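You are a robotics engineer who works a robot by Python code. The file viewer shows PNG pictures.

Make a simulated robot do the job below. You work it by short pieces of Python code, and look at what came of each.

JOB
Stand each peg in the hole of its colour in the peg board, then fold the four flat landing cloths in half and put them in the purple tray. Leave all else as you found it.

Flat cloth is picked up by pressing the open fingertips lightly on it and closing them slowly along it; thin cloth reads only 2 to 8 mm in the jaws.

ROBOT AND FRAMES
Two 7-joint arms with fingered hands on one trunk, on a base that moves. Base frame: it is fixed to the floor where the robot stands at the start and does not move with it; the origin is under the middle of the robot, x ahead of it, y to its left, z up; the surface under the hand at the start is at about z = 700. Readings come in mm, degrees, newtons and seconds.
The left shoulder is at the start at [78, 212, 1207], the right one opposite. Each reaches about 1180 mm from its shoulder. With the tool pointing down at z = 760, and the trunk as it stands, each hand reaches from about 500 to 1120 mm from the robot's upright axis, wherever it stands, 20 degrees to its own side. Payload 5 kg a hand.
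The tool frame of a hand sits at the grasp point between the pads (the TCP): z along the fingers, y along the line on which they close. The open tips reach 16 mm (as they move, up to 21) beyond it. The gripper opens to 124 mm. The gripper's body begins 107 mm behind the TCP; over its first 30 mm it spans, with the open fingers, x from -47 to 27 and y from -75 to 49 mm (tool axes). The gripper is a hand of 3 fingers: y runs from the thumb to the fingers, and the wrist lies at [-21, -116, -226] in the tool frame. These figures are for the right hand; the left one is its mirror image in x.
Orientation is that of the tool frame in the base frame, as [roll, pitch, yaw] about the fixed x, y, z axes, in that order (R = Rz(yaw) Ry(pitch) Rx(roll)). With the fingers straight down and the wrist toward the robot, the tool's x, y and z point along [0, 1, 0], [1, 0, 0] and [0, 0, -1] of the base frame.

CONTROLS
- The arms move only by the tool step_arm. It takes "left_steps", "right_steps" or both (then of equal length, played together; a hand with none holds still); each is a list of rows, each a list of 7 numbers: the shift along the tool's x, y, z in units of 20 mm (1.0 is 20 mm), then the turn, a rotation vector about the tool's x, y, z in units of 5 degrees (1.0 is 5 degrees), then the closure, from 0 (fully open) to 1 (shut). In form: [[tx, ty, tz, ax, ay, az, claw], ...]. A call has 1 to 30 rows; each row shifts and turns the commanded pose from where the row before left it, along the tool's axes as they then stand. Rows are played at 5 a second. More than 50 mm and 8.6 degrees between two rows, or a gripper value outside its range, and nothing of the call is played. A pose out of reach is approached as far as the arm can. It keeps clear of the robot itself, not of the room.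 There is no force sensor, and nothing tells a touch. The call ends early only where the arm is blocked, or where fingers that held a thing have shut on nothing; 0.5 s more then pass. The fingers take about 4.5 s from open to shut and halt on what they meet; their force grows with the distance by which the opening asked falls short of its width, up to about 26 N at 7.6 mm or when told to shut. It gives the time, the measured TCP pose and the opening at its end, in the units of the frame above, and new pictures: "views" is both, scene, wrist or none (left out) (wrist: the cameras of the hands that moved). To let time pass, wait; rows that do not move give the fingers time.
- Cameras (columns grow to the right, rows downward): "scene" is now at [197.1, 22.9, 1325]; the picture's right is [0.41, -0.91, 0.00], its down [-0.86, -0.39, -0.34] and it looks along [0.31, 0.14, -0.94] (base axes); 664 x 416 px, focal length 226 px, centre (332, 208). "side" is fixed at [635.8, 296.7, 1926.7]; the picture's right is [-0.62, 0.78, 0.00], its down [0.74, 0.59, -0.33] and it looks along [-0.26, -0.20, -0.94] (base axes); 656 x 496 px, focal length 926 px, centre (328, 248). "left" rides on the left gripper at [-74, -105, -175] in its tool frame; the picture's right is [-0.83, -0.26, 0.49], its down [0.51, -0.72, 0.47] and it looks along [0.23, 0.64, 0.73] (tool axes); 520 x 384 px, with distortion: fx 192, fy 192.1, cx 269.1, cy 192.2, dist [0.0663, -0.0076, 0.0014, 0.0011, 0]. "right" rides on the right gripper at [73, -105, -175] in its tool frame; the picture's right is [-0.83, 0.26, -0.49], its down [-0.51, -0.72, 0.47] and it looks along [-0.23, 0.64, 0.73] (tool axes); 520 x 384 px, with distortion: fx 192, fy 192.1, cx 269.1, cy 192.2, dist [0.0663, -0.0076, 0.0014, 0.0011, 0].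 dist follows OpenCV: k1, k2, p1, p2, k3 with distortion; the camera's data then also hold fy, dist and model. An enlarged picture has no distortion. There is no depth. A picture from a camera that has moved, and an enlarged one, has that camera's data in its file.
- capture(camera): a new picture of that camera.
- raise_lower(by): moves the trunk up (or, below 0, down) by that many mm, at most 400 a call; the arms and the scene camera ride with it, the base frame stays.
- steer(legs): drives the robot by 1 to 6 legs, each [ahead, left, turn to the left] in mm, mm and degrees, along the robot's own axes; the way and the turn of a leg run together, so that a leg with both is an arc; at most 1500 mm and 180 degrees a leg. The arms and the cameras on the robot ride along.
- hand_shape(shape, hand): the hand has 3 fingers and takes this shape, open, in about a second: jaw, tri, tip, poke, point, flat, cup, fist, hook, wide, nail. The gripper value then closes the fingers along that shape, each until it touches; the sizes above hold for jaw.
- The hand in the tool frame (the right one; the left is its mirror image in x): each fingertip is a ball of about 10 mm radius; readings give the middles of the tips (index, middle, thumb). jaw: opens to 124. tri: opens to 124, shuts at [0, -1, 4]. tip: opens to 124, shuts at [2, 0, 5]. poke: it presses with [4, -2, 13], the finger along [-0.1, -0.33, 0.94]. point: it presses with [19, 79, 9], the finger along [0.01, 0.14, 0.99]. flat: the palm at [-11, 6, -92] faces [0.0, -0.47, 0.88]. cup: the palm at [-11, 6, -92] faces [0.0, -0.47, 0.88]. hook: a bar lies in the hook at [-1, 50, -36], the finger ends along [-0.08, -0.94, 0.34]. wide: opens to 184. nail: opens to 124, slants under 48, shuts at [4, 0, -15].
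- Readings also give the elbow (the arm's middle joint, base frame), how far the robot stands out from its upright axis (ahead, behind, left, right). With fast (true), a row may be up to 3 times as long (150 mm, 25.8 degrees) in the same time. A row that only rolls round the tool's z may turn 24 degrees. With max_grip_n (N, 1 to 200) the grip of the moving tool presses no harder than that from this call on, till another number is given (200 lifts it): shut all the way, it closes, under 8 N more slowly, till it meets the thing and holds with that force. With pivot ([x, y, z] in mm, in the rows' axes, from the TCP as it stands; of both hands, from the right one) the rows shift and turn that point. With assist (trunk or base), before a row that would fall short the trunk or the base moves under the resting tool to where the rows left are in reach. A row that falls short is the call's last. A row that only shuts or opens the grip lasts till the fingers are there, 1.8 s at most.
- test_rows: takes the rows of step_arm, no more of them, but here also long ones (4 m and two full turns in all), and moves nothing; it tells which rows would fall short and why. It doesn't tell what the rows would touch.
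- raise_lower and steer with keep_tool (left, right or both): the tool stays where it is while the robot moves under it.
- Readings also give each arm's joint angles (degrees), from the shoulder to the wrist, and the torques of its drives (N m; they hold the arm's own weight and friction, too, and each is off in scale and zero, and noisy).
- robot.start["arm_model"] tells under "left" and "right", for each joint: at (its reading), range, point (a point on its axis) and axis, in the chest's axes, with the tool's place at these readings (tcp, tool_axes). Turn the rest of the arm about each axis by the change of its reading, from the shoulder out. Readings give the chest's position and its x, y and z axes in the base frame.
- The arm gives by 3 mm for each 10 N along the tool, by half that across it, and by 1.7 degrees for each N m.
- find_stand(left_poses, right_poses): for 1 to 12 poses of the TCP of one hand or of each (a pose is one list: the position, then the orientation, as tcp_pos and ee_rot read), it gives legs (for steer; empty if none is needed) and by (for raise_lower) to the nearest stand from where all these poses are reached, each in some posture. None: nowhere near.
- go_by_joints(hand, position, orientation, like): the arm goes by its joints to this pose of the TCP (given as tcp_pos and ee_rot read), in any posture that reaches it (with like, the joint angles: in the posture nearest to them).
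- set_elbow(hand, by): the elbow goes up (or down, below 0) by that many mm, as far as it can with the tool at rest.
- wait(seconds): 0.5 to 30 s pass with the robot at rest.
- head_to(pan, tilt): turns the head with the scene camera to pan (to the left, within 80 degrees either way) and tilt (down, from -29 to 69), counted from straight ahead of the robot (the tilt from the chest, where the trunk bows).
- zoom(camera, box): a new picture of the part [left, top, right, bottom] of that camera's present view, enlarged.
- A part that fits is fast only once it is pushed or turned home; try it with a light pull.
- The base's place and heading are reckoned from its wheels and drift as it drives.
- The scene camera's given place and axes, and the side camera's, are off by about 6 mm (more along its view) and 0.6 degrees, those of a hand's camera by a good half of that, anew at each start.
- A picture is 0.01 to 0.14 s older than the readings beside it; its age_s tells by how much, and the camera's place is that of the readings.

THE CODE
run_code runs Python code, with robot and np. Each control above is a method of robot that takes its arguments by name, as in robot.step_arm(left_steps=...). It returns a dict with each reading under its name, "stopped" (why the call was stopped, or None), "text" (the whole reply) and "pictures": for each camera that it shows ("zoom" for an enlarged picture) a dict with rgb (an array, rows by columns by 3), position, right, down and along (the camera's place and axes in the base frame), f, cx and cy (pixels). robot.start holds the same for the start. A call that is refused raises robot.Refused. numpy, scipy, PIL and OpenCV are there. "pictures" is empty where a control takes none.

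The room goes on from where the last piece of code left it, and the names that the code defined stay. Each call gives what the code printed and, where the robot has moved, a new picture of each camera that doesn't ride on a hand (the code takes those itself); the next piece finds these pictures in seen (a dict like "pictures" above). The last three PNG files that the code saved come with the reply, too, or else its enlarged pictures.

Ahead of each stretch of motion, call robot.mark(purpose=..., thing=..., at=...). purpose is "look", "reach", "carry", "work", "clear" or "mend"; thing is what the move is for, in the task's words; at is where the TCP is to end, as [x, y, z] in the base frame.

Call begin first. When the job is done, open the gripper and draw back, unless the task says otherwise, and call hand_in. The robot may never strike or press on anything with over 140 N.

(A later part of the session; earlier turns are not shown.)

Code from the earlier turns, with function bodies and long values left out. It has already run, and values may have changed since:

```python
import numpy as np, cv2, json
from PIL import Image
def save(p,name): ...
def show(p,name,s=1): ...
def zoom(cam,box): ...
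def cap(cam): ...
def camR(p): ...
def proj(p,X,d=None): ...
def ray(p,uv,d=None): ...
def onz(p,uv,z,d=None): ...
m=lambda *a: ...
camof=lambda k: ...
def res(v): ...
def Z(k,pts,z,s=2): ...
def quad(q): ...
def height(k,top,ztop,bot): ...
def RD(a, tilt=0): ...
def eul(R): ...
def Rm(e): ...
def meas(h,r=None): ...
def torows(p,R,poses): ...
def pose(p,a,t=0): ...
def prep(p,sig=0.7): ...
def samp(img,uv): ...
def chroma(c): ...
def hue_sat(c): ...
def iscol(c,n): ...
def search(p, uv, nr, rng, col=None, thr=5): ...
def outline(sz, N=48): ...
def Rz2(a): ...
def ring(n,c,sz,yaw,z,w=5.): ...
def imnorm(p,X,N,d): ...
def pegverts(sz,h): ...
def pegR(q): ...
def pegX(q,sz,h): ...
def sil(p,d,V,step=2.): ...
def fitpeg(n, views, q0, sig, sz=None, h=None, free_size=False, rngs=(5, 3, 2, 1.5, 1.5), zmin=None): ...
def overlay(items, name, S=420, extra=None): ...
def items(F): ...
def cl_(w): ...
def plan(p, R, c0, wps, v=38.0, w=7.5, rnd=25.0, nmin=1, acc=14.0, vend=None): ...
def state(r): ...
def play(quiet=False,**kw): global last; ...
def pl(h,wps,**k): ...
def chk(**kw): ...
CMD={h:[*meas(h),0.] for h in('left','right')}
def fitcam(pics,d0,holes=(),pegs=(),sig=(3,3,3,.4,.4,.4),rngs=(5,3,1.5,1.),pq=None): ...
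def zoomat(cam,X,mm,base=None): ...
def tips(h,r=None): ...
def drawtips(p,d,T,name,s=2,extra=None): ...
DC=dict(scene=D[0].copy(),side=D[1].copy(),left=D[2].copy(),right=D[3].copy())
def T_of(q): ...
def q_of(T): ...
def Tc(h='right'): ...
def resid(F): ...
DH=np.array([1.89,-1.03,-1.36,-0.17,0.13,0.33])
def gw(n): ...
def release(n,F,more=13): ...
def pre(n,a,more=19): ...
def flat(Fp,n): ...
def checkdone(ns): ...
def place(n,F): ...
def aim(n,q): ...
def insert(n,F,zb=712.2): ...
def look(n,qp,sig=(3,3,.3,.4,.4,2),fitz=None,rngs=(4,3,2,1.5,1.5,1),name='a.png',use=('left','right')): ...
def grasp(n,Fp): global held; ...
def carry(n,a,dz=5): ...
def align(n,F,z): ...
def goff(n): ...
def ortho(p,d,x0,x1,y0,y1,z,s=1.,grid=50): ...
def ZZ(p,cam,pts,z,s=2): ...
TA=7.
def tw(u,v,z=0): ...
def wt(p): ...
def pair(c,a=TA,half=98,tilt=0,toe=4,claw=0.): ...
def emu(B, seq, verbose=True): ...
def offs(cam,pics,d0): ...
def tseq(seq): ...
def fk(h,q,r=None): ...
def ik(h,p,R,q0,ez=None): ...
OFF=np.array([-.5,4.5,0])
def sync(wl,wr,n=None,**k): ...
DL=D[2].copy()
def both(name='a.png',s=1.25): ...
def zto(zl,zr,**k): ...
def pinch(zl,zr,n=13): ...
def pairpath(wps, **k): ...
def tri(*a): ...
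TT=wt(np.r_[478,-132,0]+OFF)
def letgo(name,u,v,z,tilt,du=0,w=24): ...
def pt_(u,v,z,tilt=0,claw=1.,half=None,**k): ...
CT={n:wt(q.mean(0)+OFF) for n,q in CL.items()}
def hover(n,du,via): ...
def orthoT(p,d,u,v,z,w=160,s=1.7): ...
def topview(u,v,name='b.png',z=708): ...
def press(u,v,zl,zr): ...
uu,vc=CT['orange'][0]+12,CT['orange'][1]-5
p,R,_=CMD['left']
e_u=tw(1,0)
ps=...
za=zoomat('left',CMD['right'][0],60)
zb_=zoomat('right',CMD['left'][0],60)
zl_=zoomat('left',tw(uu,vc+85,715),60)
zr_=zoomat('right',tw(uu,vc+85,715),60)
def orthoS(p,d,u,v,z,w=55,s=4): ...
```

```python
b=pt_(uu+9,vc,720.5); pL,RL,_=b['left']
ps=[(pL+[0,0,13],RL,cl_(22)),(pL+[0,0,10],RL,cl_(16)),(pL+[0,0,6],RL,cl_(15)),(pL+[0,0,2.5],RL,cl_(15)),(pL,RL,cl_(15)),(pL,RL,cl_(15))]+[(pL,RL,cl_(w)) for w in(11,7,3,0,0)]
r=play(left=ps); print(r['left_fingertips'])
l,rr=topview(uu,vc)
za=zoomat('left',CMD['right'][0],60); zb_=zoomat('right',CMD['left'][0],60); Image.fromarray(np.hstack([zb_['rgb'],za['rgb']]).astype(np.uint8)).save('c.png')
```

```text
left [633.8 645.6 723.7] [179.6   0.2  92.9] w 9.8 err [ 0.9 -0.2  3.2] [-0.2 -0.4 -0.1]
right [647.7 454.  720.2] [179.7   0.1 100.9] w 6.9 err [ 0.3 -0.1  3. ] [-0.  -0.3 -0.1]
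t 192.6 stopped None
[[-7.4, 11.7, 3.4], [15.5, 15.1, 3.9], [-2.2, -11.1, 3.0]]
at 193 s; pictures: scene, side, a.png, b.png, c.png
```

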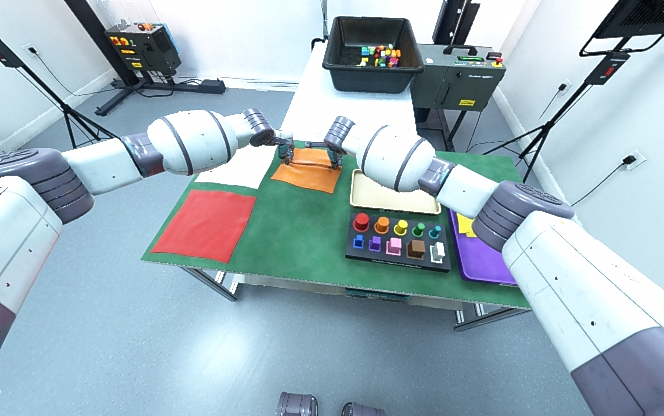

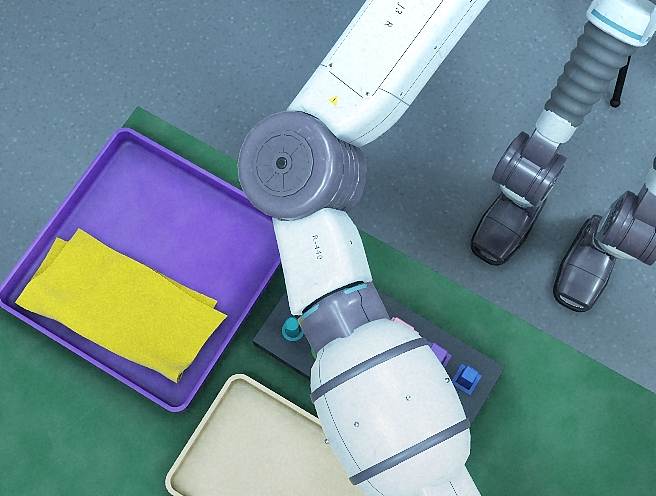

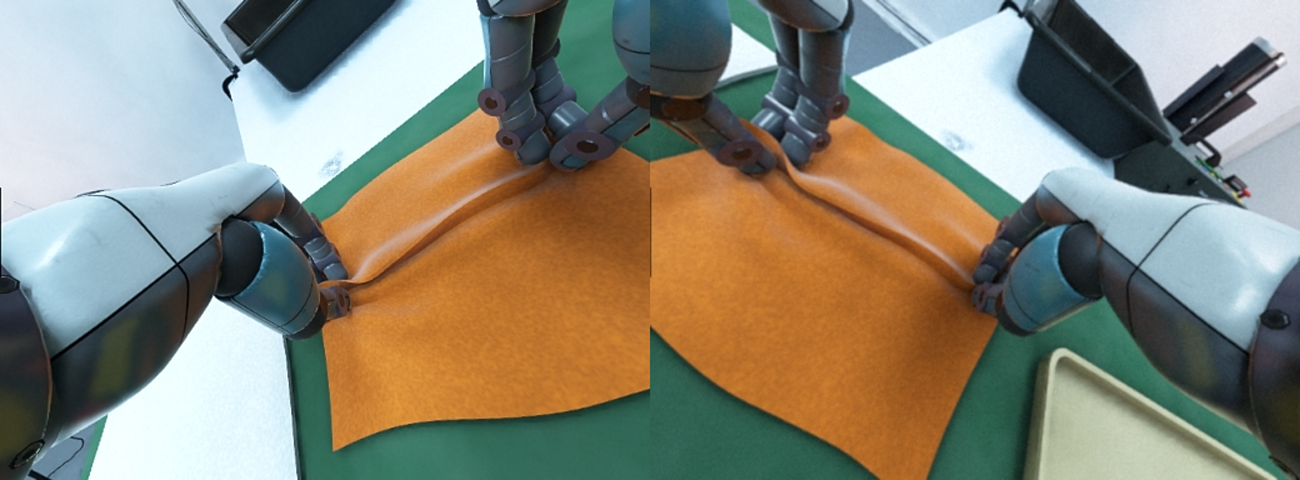

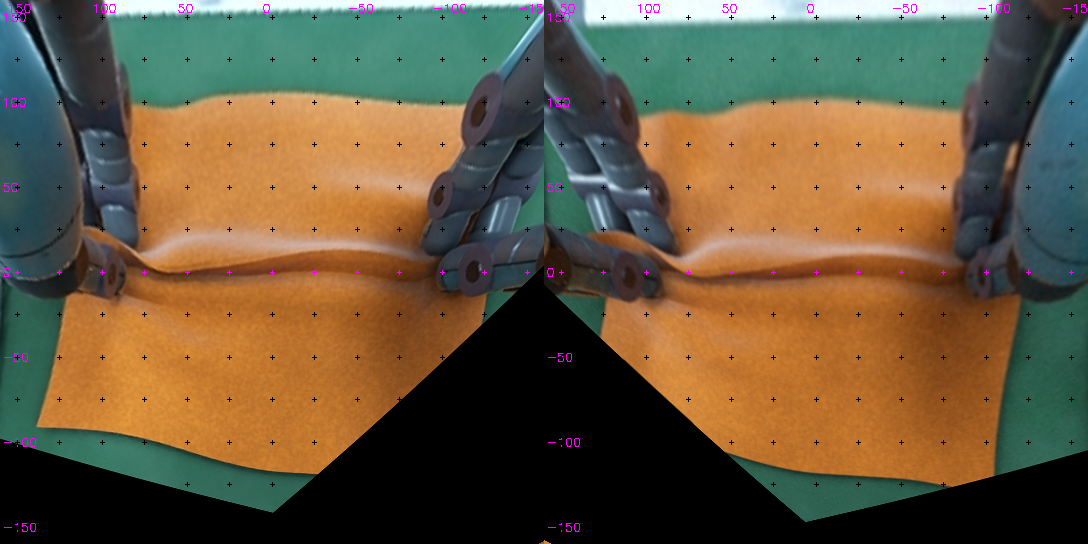

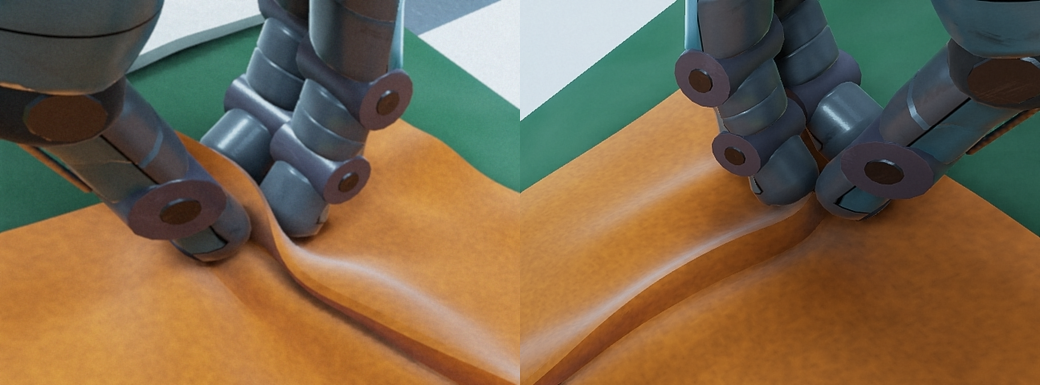

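```python
up=pt_(uu-10,vc,875)
robot.mark(purpose='work',thing='orange landing cloth',at=list(map(float,up['right'][0])))
r=play(**pairpath([up],v=16,acc=4,vend=6))
l,rr=both()
sc=zoomat('scene',tw(uu-10,vc,810),170); show(sc,'c.png',2); print(r['left_fingertips'],r['right_fingertips'])
```

```text
left [614.  644.6 875.3] [179.8   0.1  92.9] w 8.8 err [-0.   1.1  0.3] [-0.1 -0.2 -0.1]
right [637.  453.3 876.8] [179.8   0.2 100.8] w 5.4 err [-0.4  0.4  1.8] [-0.2 -0.2 -0.2]
t 195.6 stopped None
[[-7.4, 11.7, 3.4], [14.9, 15.4, 5.3], [-0.5, -8.9, 1.8]] [[8.1, 13.0, 4.6], [-15.8, 11.1, 3.5], [1.5, -6.1, 2.8]]
at 198 s; pictures: scene, side, a.png, c.png
```

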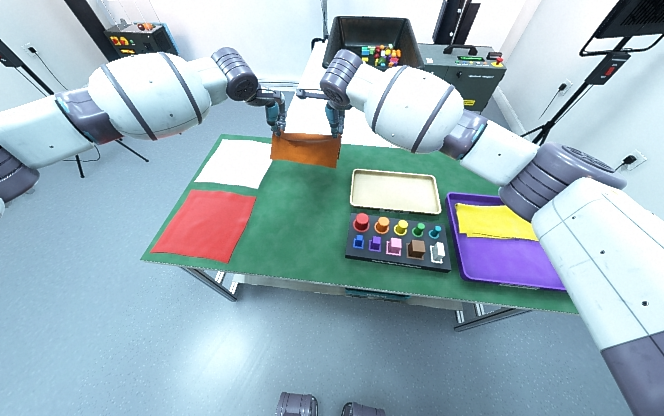

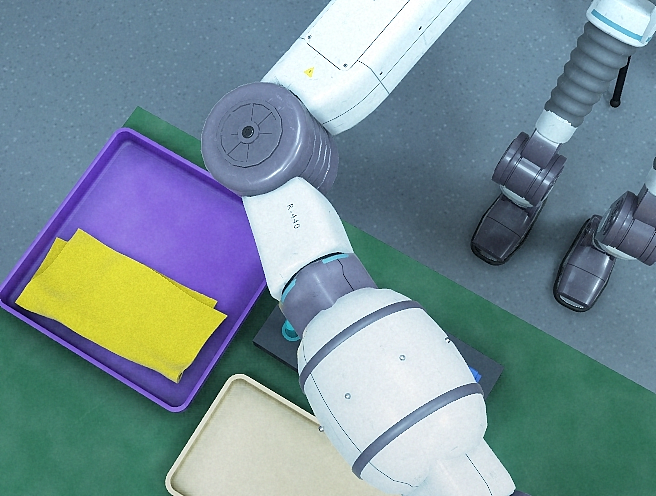

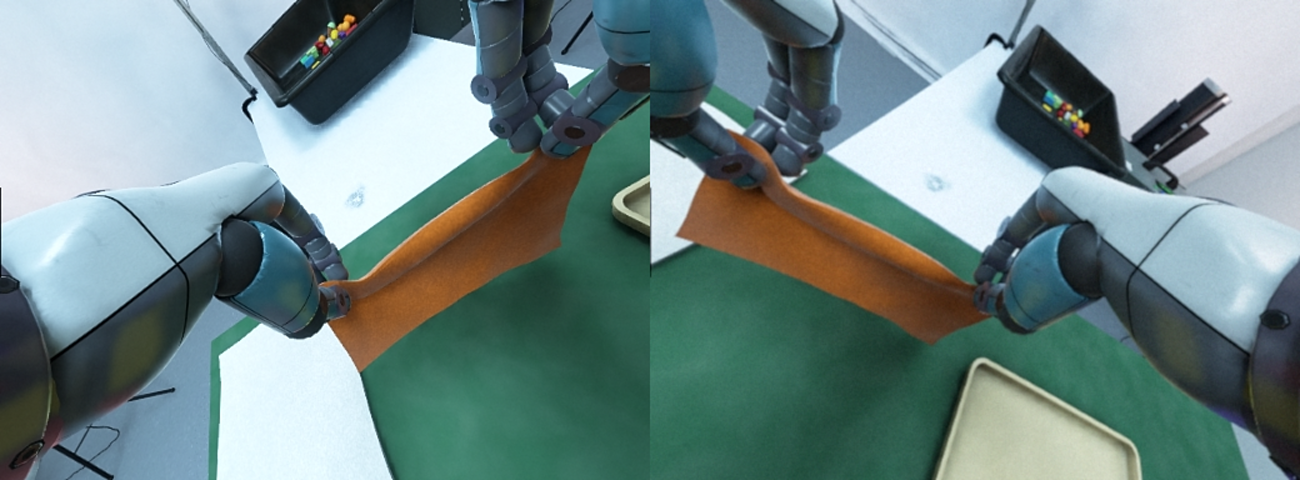

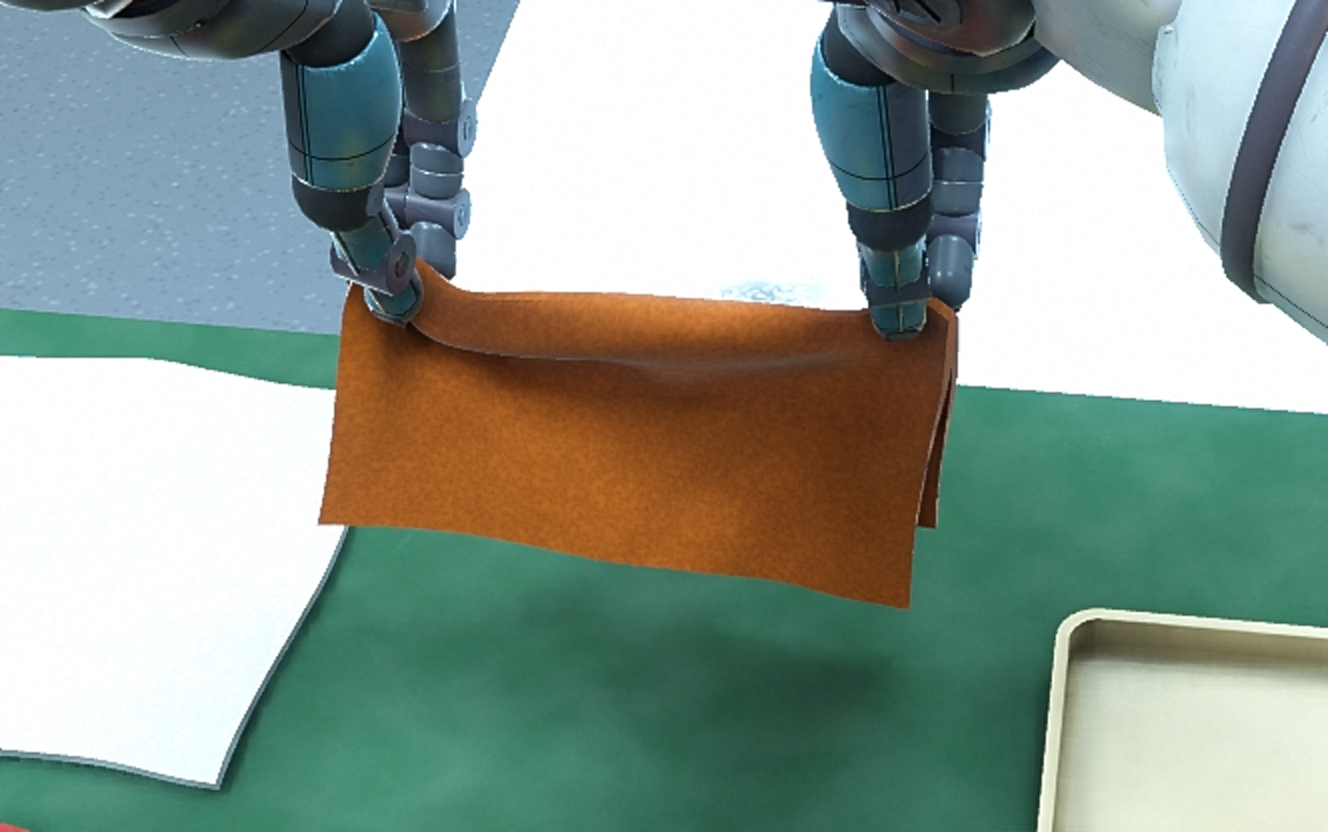

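```python
vv=TT[1]
wps=[pt_(uu-25,vc-50,930),pt_(560,-100,930,8),pt_(520,vv,900,12),pt_(515,vv,872,14)]
lay=[pt_(500,vv,840,14),pt_(462,vv,798,14),pt_(410,vv,762,8),pt_(358,vv,738,-2)]
print(tseq(wps+lay))
ps=pairpath(wps,v=34,acc=7,vend=7,rnd=35); print(len(ps['left'])); assert chk(**ps)
robot.mark(purpose='carry',thing='orange landing cloth',at=list(map(float,lay[-1]['right'][0])))
r=play(**ps); l,rr=both()
print('near-left/right lengths ok',r['left_grip_width'],r['right_grip_width'],r['right_joint angles'])
show(zoom('side',[0,110,320,430]),'b.png',1.5)
```

```text
every row is in reach
26
test ['every row is in reach']
left [521.9 -24.7 873. ] [165.9  -0.7  93.2] w 8.9 err [-0.1  0.6  1. ] [-0.3 -0.1  0.1]
right [ 545.1 -215.1  872.6] [166.2   0.9 101. ] w 5.3 err [-0.3  0.8  0.6] [0.  0.2 0.1]
t 204.0 stopped None
near-left/right lengths ok 8.9 5.3 [82.4, 90.6, -70.8, 107.6, 57.2, -25.4, 33.6]
at 206 s; pictures: scene, side, a.png, b.png
```

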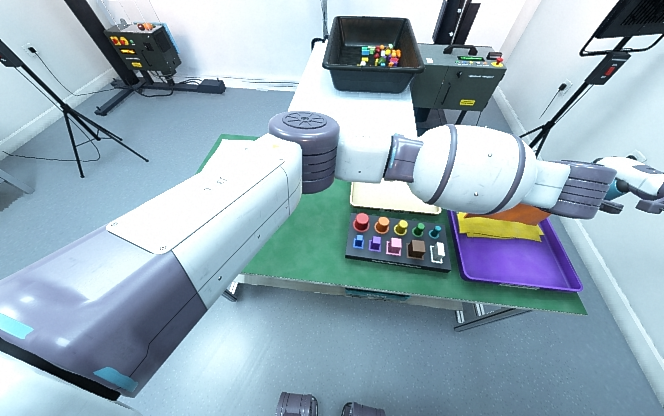

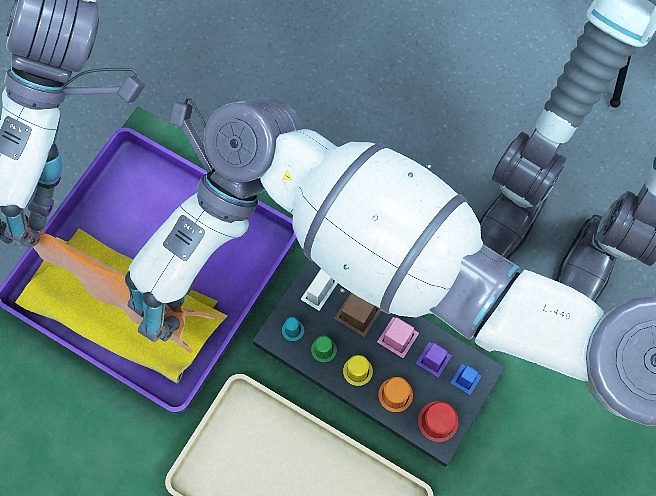

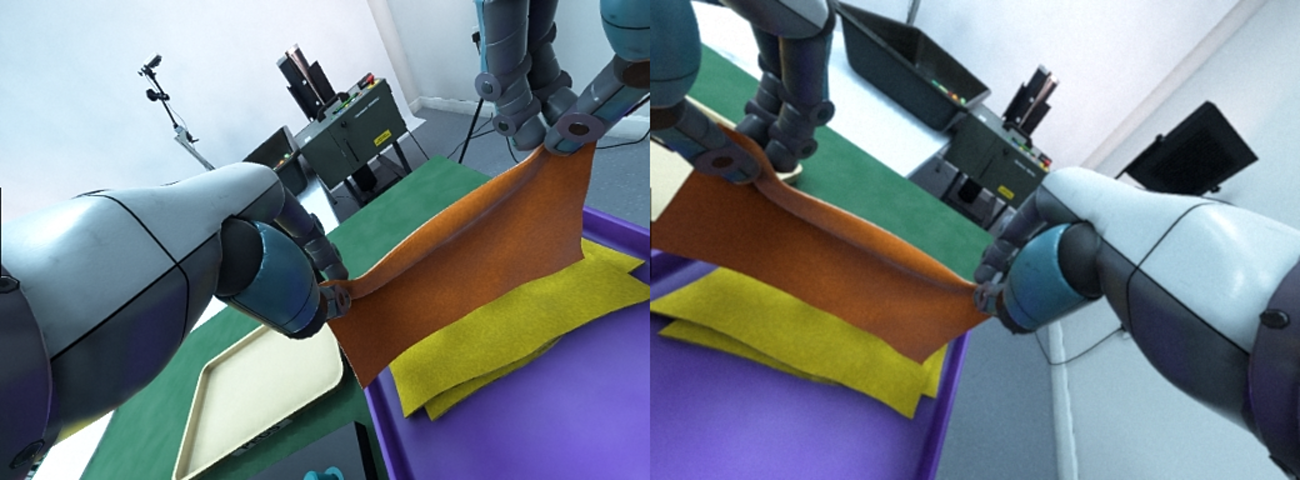

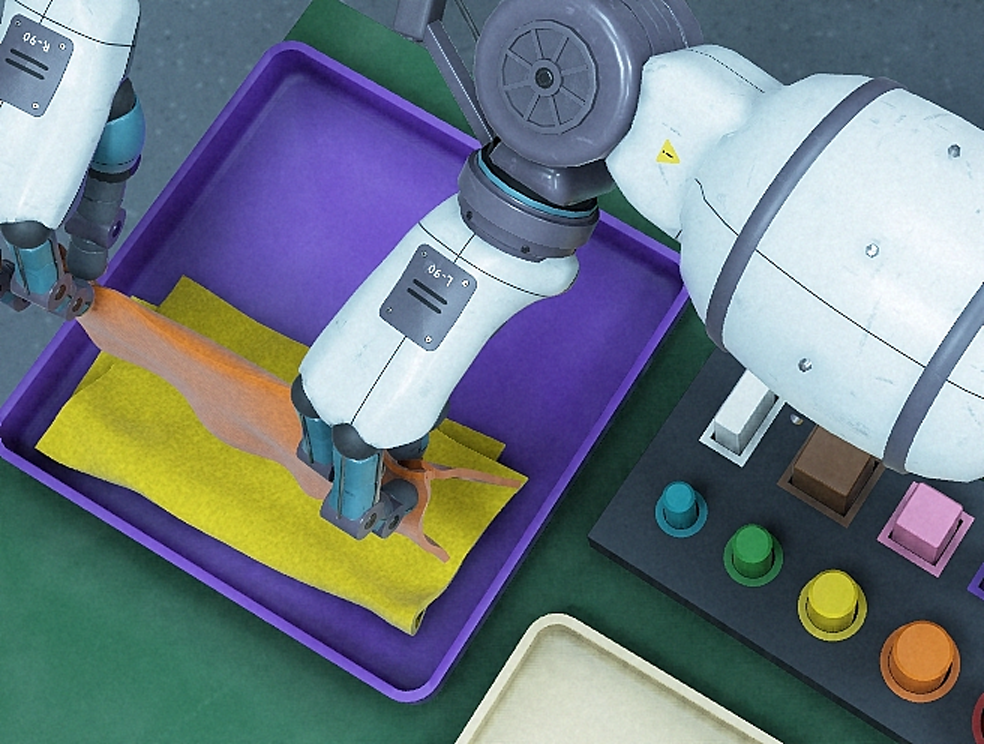

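```python
sdz=zoom('side',[0,110,320,430])
print('near-left',wt(tri((l,DL,np.array([365,388])/1.25),(dict(sdz,position=sdz['position']+OFF),DC['side'],np.array([518,485])/1.5))))
print('near-right',wt(tri((l,DL,np.array([584,258])/1.25),(rr,DH,np.array([924-650,365])/1.25))))
vv=TT[1]-6
lay=[pt_(514,vv,842,20),pt_(497,vv,810,22),pt_(456,vv,782,16),pt_(406,vv,757,8),pt_(358,vv,738,-2)]
ps=pairpath(lay,v=16,acc=5,vend=5,rnd=15); assert chk(**ps)
r=play(**ps); print(r['left_joint angles'],r['right_joint angles'])
l,rr=both(); zs=zoom('side',[30,120,310,360]); show(zs,'b.png',2)
```

```text
near-left [476.1 -50.9 766.2]
near-right [ 489.  -280.6  761.9]
test ['every row is in reach']
left [366.9 -49.6 738.3] [-178.1    0.3   93. ] w 8.5 err [0.  0.8 0.3] [-0.2 -0.1 -0. ]
right [ 390.5 -241.2  737.6] [-178.1   -0.2  101.1] w 5.0 err [ 0.2 -0.2 -0.4] [ 0.1 -0.1  0.1]
t 210.3 stopped None
[84.7, -10.2, -89.8, 90.4, 20.2, -97.3, 90.2] [64.4, 96.4, -71.4, 112.5, 55.1, -22.3, 36.9]
at 210 s; pictures: scene, side, a.png, b.png
```

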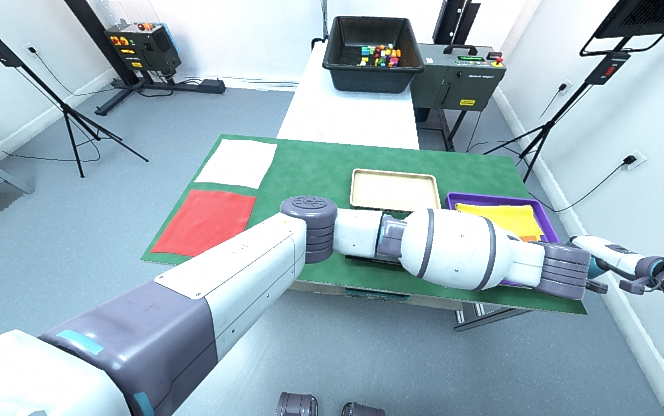

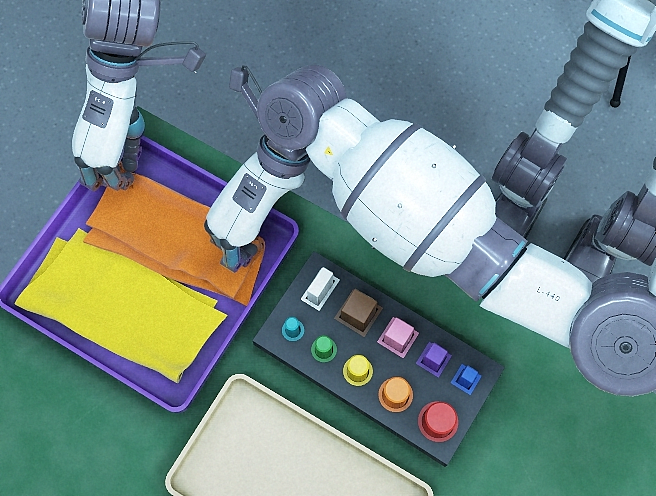

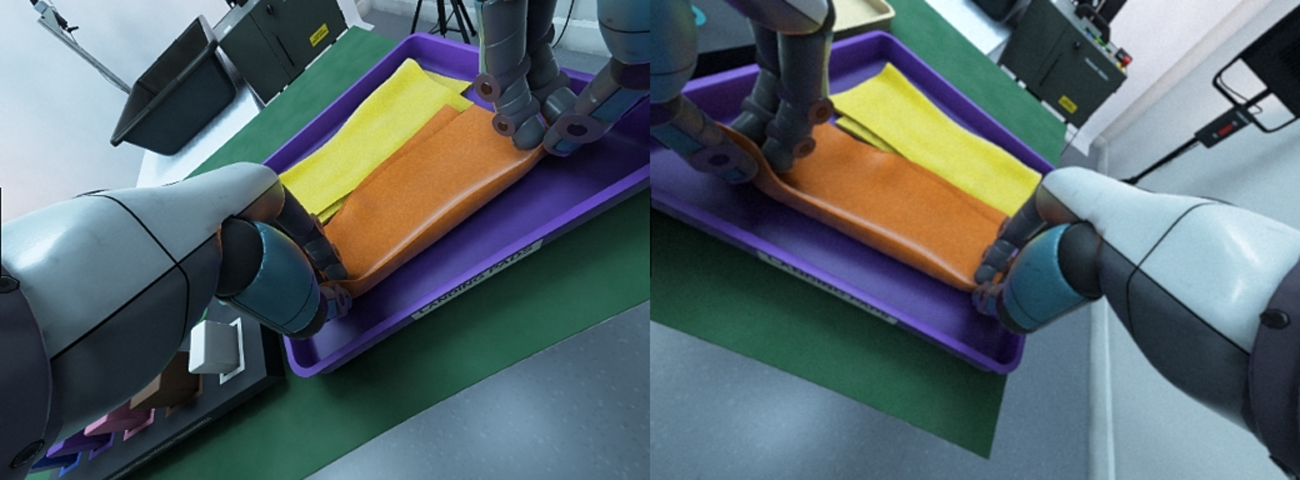

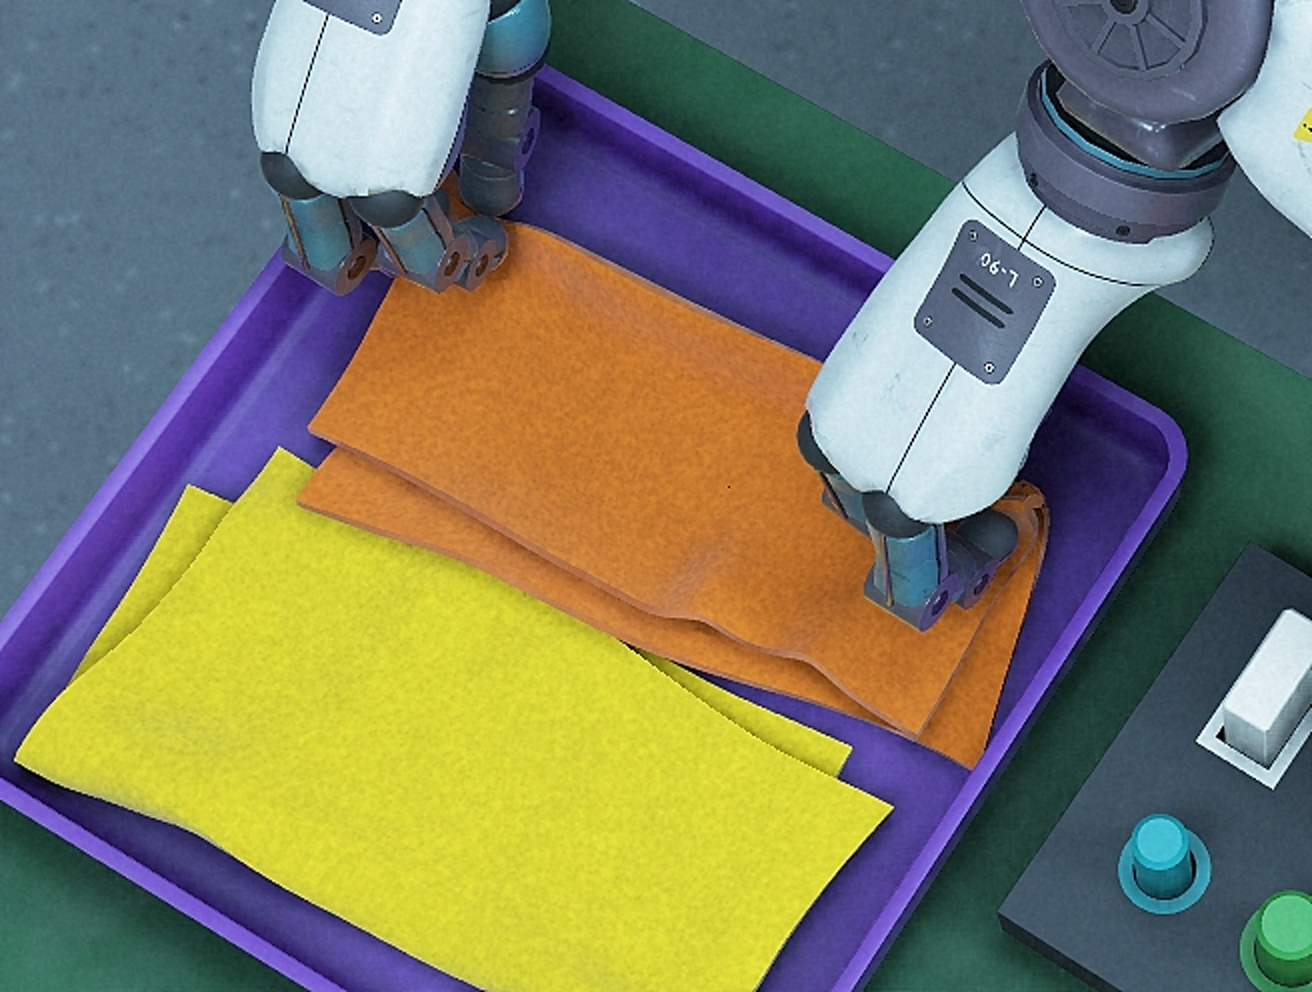

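```python
r=letgo('orange',358,vv,738,-2,du=1,w=22)
zs=zoom('side',[0,110,320,430]); show(zs,'c.png',1.5)
W0=34
l,rr=hover('white',-13,[(480,-80,835),(640,560,835)])
```

```text
left [360.9 -39.9 823.5] [179.9   0.2  92.9] w 35.6 err [-0.8  1.1  0.5] [-0.2 -0.1 -0.1]
right [ 384.5 -231.9  823.3] [180.   0. 101.] w 35.1 err [-0.6 -0.4  0.3] [-0.  0.  0.]
t 213.9 stopped None
28 every row is in reach
test ['every row is in reach']
left [557.4 933.5 736. ] [179.7   0.1  92.8] w 34.6 err [-0.1  1.  -2. ] [-0.1 -0.3 -0.2]
right [580.  741.9 740.9] [179.8   0.  101.2] w 34.4 err [-0.9 -0.   2.9] [ 0.  -0.2  0.2]
t 219.8 stopped None
[93.0, 62.7, -80.8, 69.9, 80.6, -35.0, 4.7] [98.5, -20.1, -88.4, 39.8, 35.7, -63.0, 68.5]
at 220 s; pictures: scene, side, c.png, a.png, b.png
```

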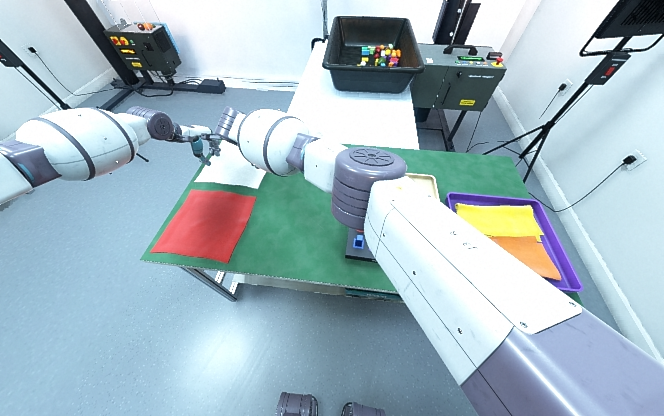

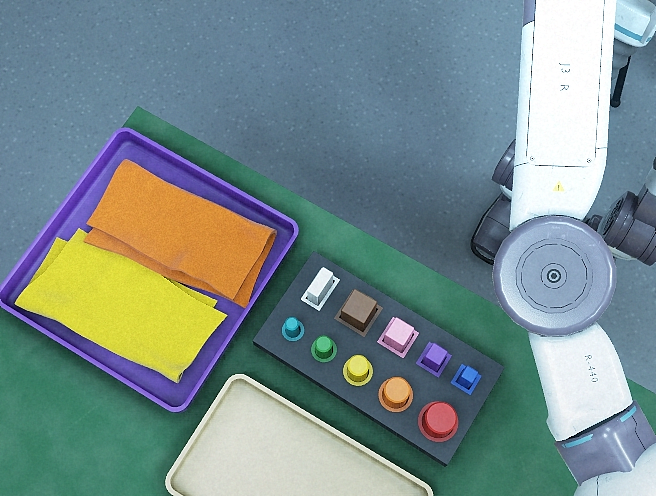

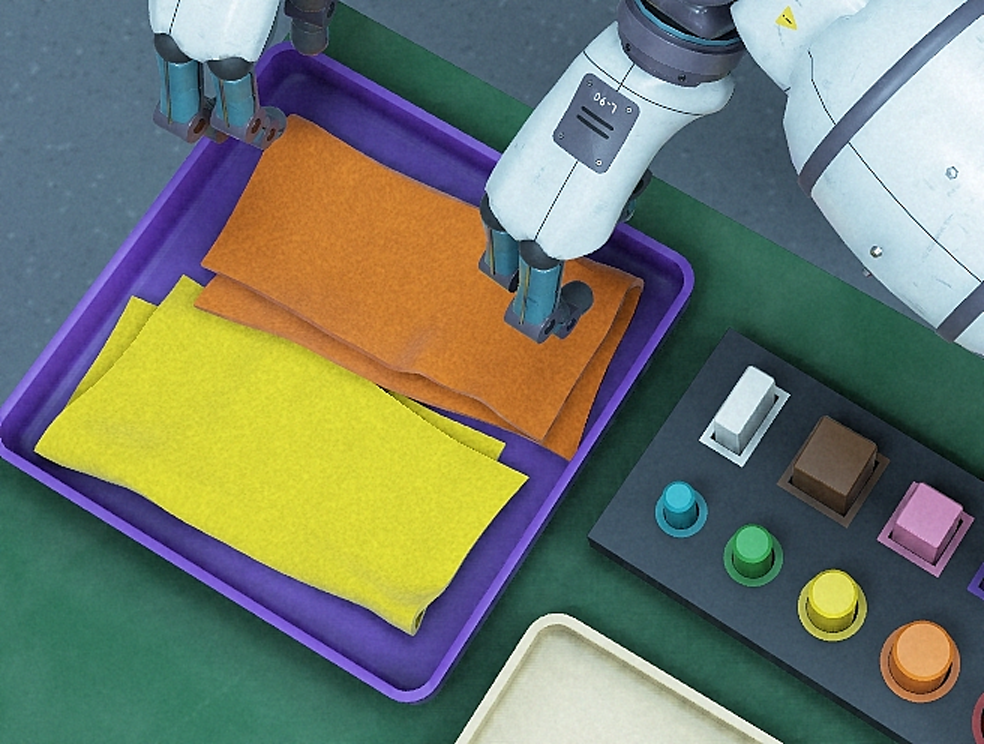

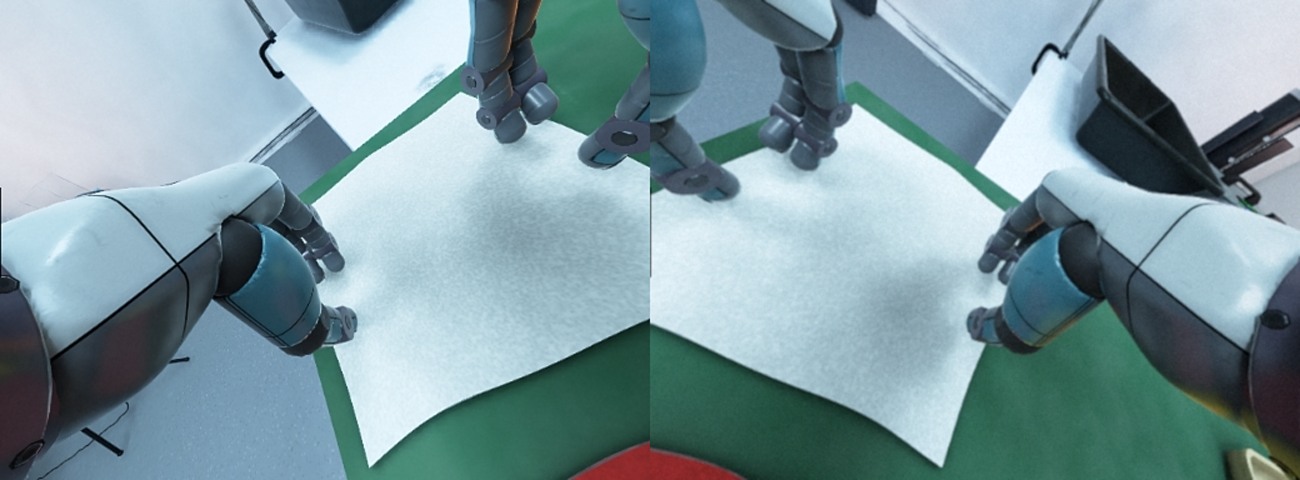

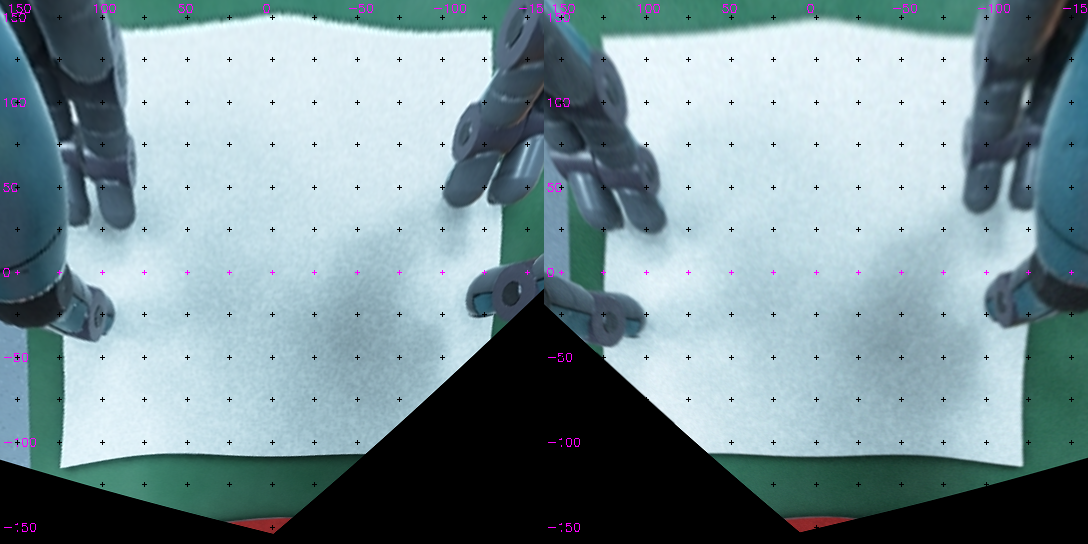

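```python
uu,vc=CT['white'][0]-12,CT['white'][1]-1.5
r=press(uu,vc,721.5,716.5)
```

```text
left [558.7 932.8 723.4] [179.8   0.   93. ] w 34.6 err [0.1 1.7 1.9] [ 0.  -0.2  0. ]
right [580.6 741.  719.5] [179.7   0.  101.2] w 34.4 err [-1.4  0.4  3. ] [ 0.1 -0.3  0.2]
t 221.7 stopped None
[719.2 718.9 719.8] [715.2 714.5 715.3]
dtorque [array([-3.5, -2.3, -2.1,  0.3,  0.4, -0.7, -0. ]), array([-2.5,  0.4, -1.4,  0.2,  0.2, -0.2,  0.1])]
at 222 s; pictures: scene, side
```

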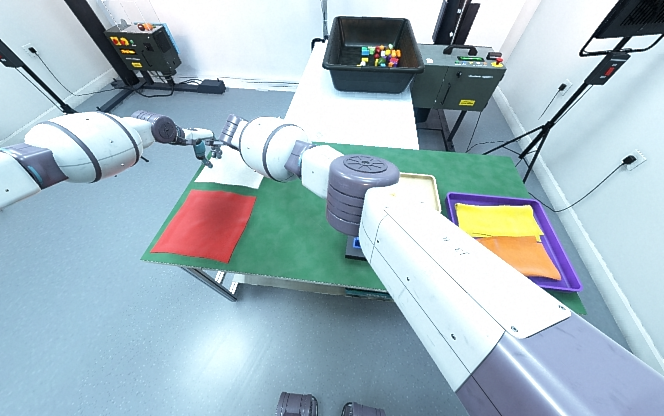

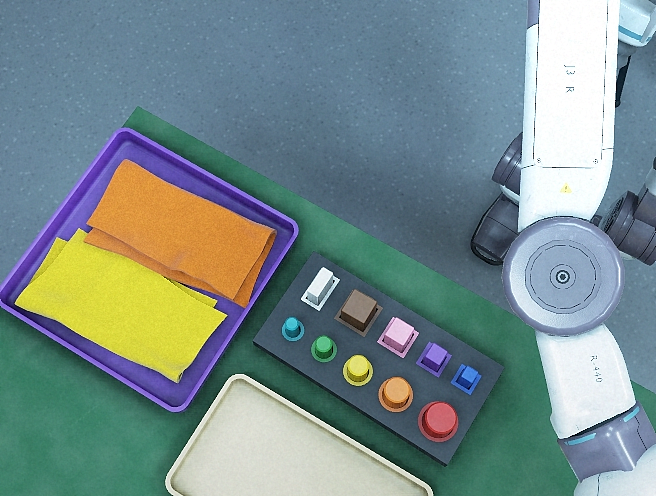

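```python
def pinch(zl,zr,n=10,pre=2):
    ps={}
    for h,z in(('left',zl),('right',zr)):
        p,R,c=CMD[h]; ps[h]=[(np.r_[p[:2],z],R,float(cc)) for cc in [c]*pre+list(np.linspace(c,1,n+1)[1:])+[1.]]
    r=play(**ps); print(r['left_fingertips'],r['right_fingertips']); return r
def closeups():
    za=zoomat('left',CMD['right'][0],60); zb_=zoomat('right',CMD['left'][0],60); Image.fromarray(np.hstack([zb_['rgb'],za['rgb']]).astype(np.uint8)).save('c.png')
robot.mark(purpose='work',thing='white landing cloth',at=list(map(float,CMD['right'][0])))
pinch(721.7,714)
l,rr=topview(uu,vc); closeups()
```

```text
left [558.8 931.  723.1] [179.9   0.1  92.9] w 3.2 err [ 0.2 -0.1  1.4] [-0.1 -0.1 -0.1]
right [581.1 740.4 718.5] [179.7  -0.1 101.2] w 9.7 err [-0.9 -0.2  4.5] [ 0.2 -0.3  0.2]
t 225.1 stopped None
[[-8.0, 8.9, 3.7], [16.4, 8.9, 3.1], [-0.4, -1.5, -0.3]] [[8.4, 13.9, 3.4], [-15.8, 11.7, 2.8], [3.1, -6.4, 0.9]]
at 225 s; pictures: scene, side, a.png, b.png, c.png
```

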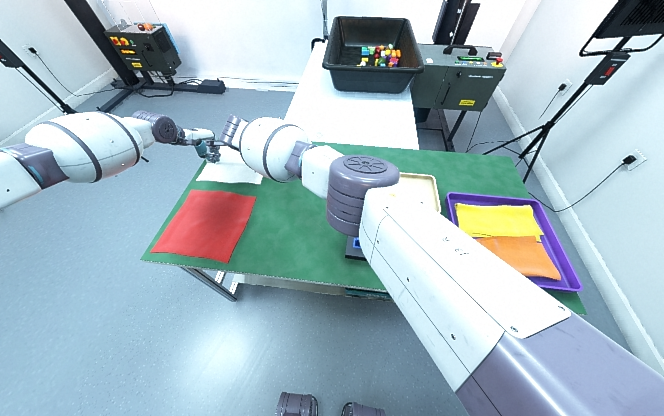

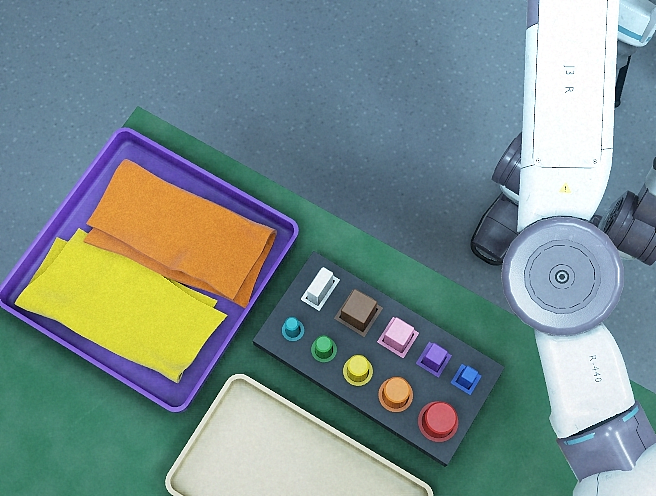

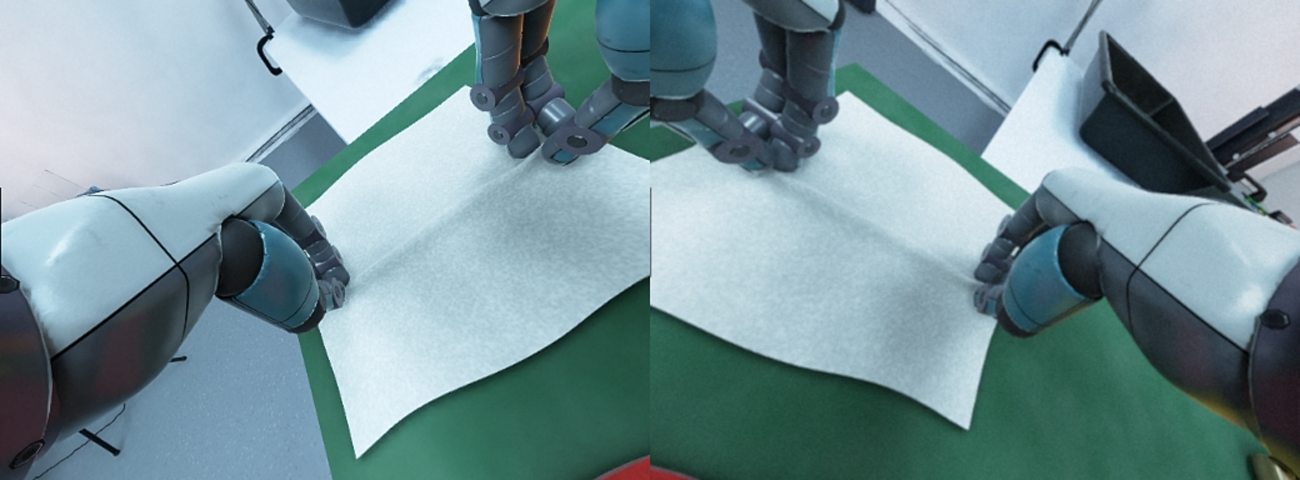

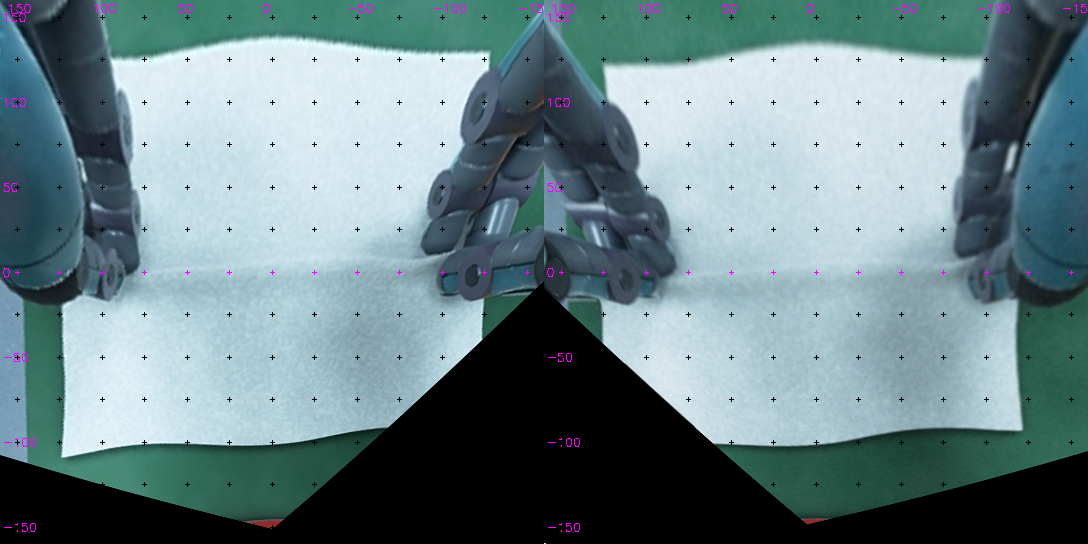

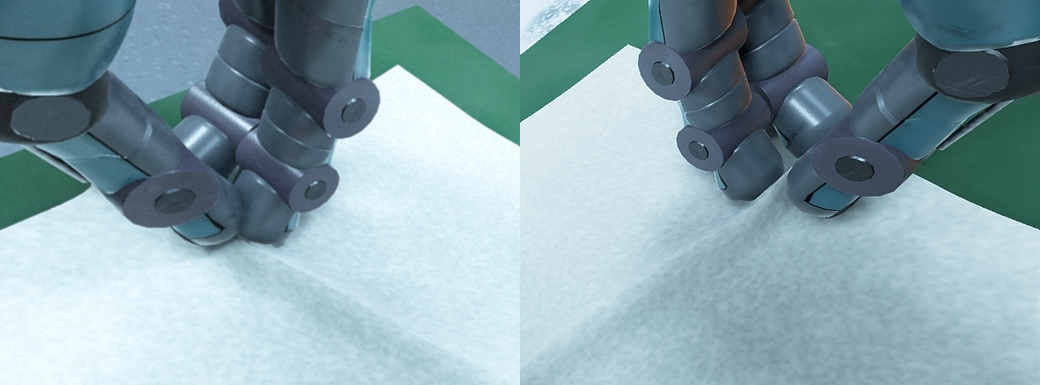

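```python
robot.mark(purpose='mend',thing='white landing cloth',at=list(map(float,CMD['left'][0])))
pL,RL,_=pt_(uu-1,vc-1,720.5,tilt=3)['left']; c=cl_(38)
ps=[(pL+[0,0,6],RL,1.),(pL+[0,0,10],RL,cl_(8))]+[(pL+[0,0,11],RL,cl_(w)) for w in(16,24,32,38,38,38)]+[(pL+[0,0,z],RL,c) for z in(6,2,0,0)]
r=play(left=ps); print(tips('left')[:,2],r['left_fingertips'])
r=play(left=[(pL,RL,float(cc)) for cc in list(np.linspace(c,1,12)[1:])+[1.]]); print(r['left_fingertips'])
l,rr=topview(uu,vc); closeups()
```

```text
left [556.7 930.8 724.1] [177.1   0.   93. ] w 38.6 err [-1.1  0.8  3.6] [-0.2  0.1 -0. ]
right [580.8 740.9 719.4] [179.6  -0.2 101.2] w 4.5 err [-1.2  0.3  5.4] [ 0.3 -0.4  0.2]
t 228.6 stopped None
[720.5 720.8 719. ] [[-8.1, 28.2, 5.0], [14.8, 29.1, 4.8], [-0.5, -29.6, 3.6]]
left [557.5 930.4 722. ] [176.8   0.   93. ] w 9.6 err [-0.3  0.4  1.5] [-0.2 -0.2 -0. ]
right [580.9 740.9 719.4] [179.6  -0.2 101.2] w 4.5 err [-1.1  0.3  5.4] [ 0.3 -0.4  0.2]
t 232.9 stopped None
[[-7.6, 13.8, 3.4], [14.9, 12.8, 2.8], [-2.0, -7.3, 1.1]]
at 233 s; pictures: scene, side, a.png, b.png, c.png
```

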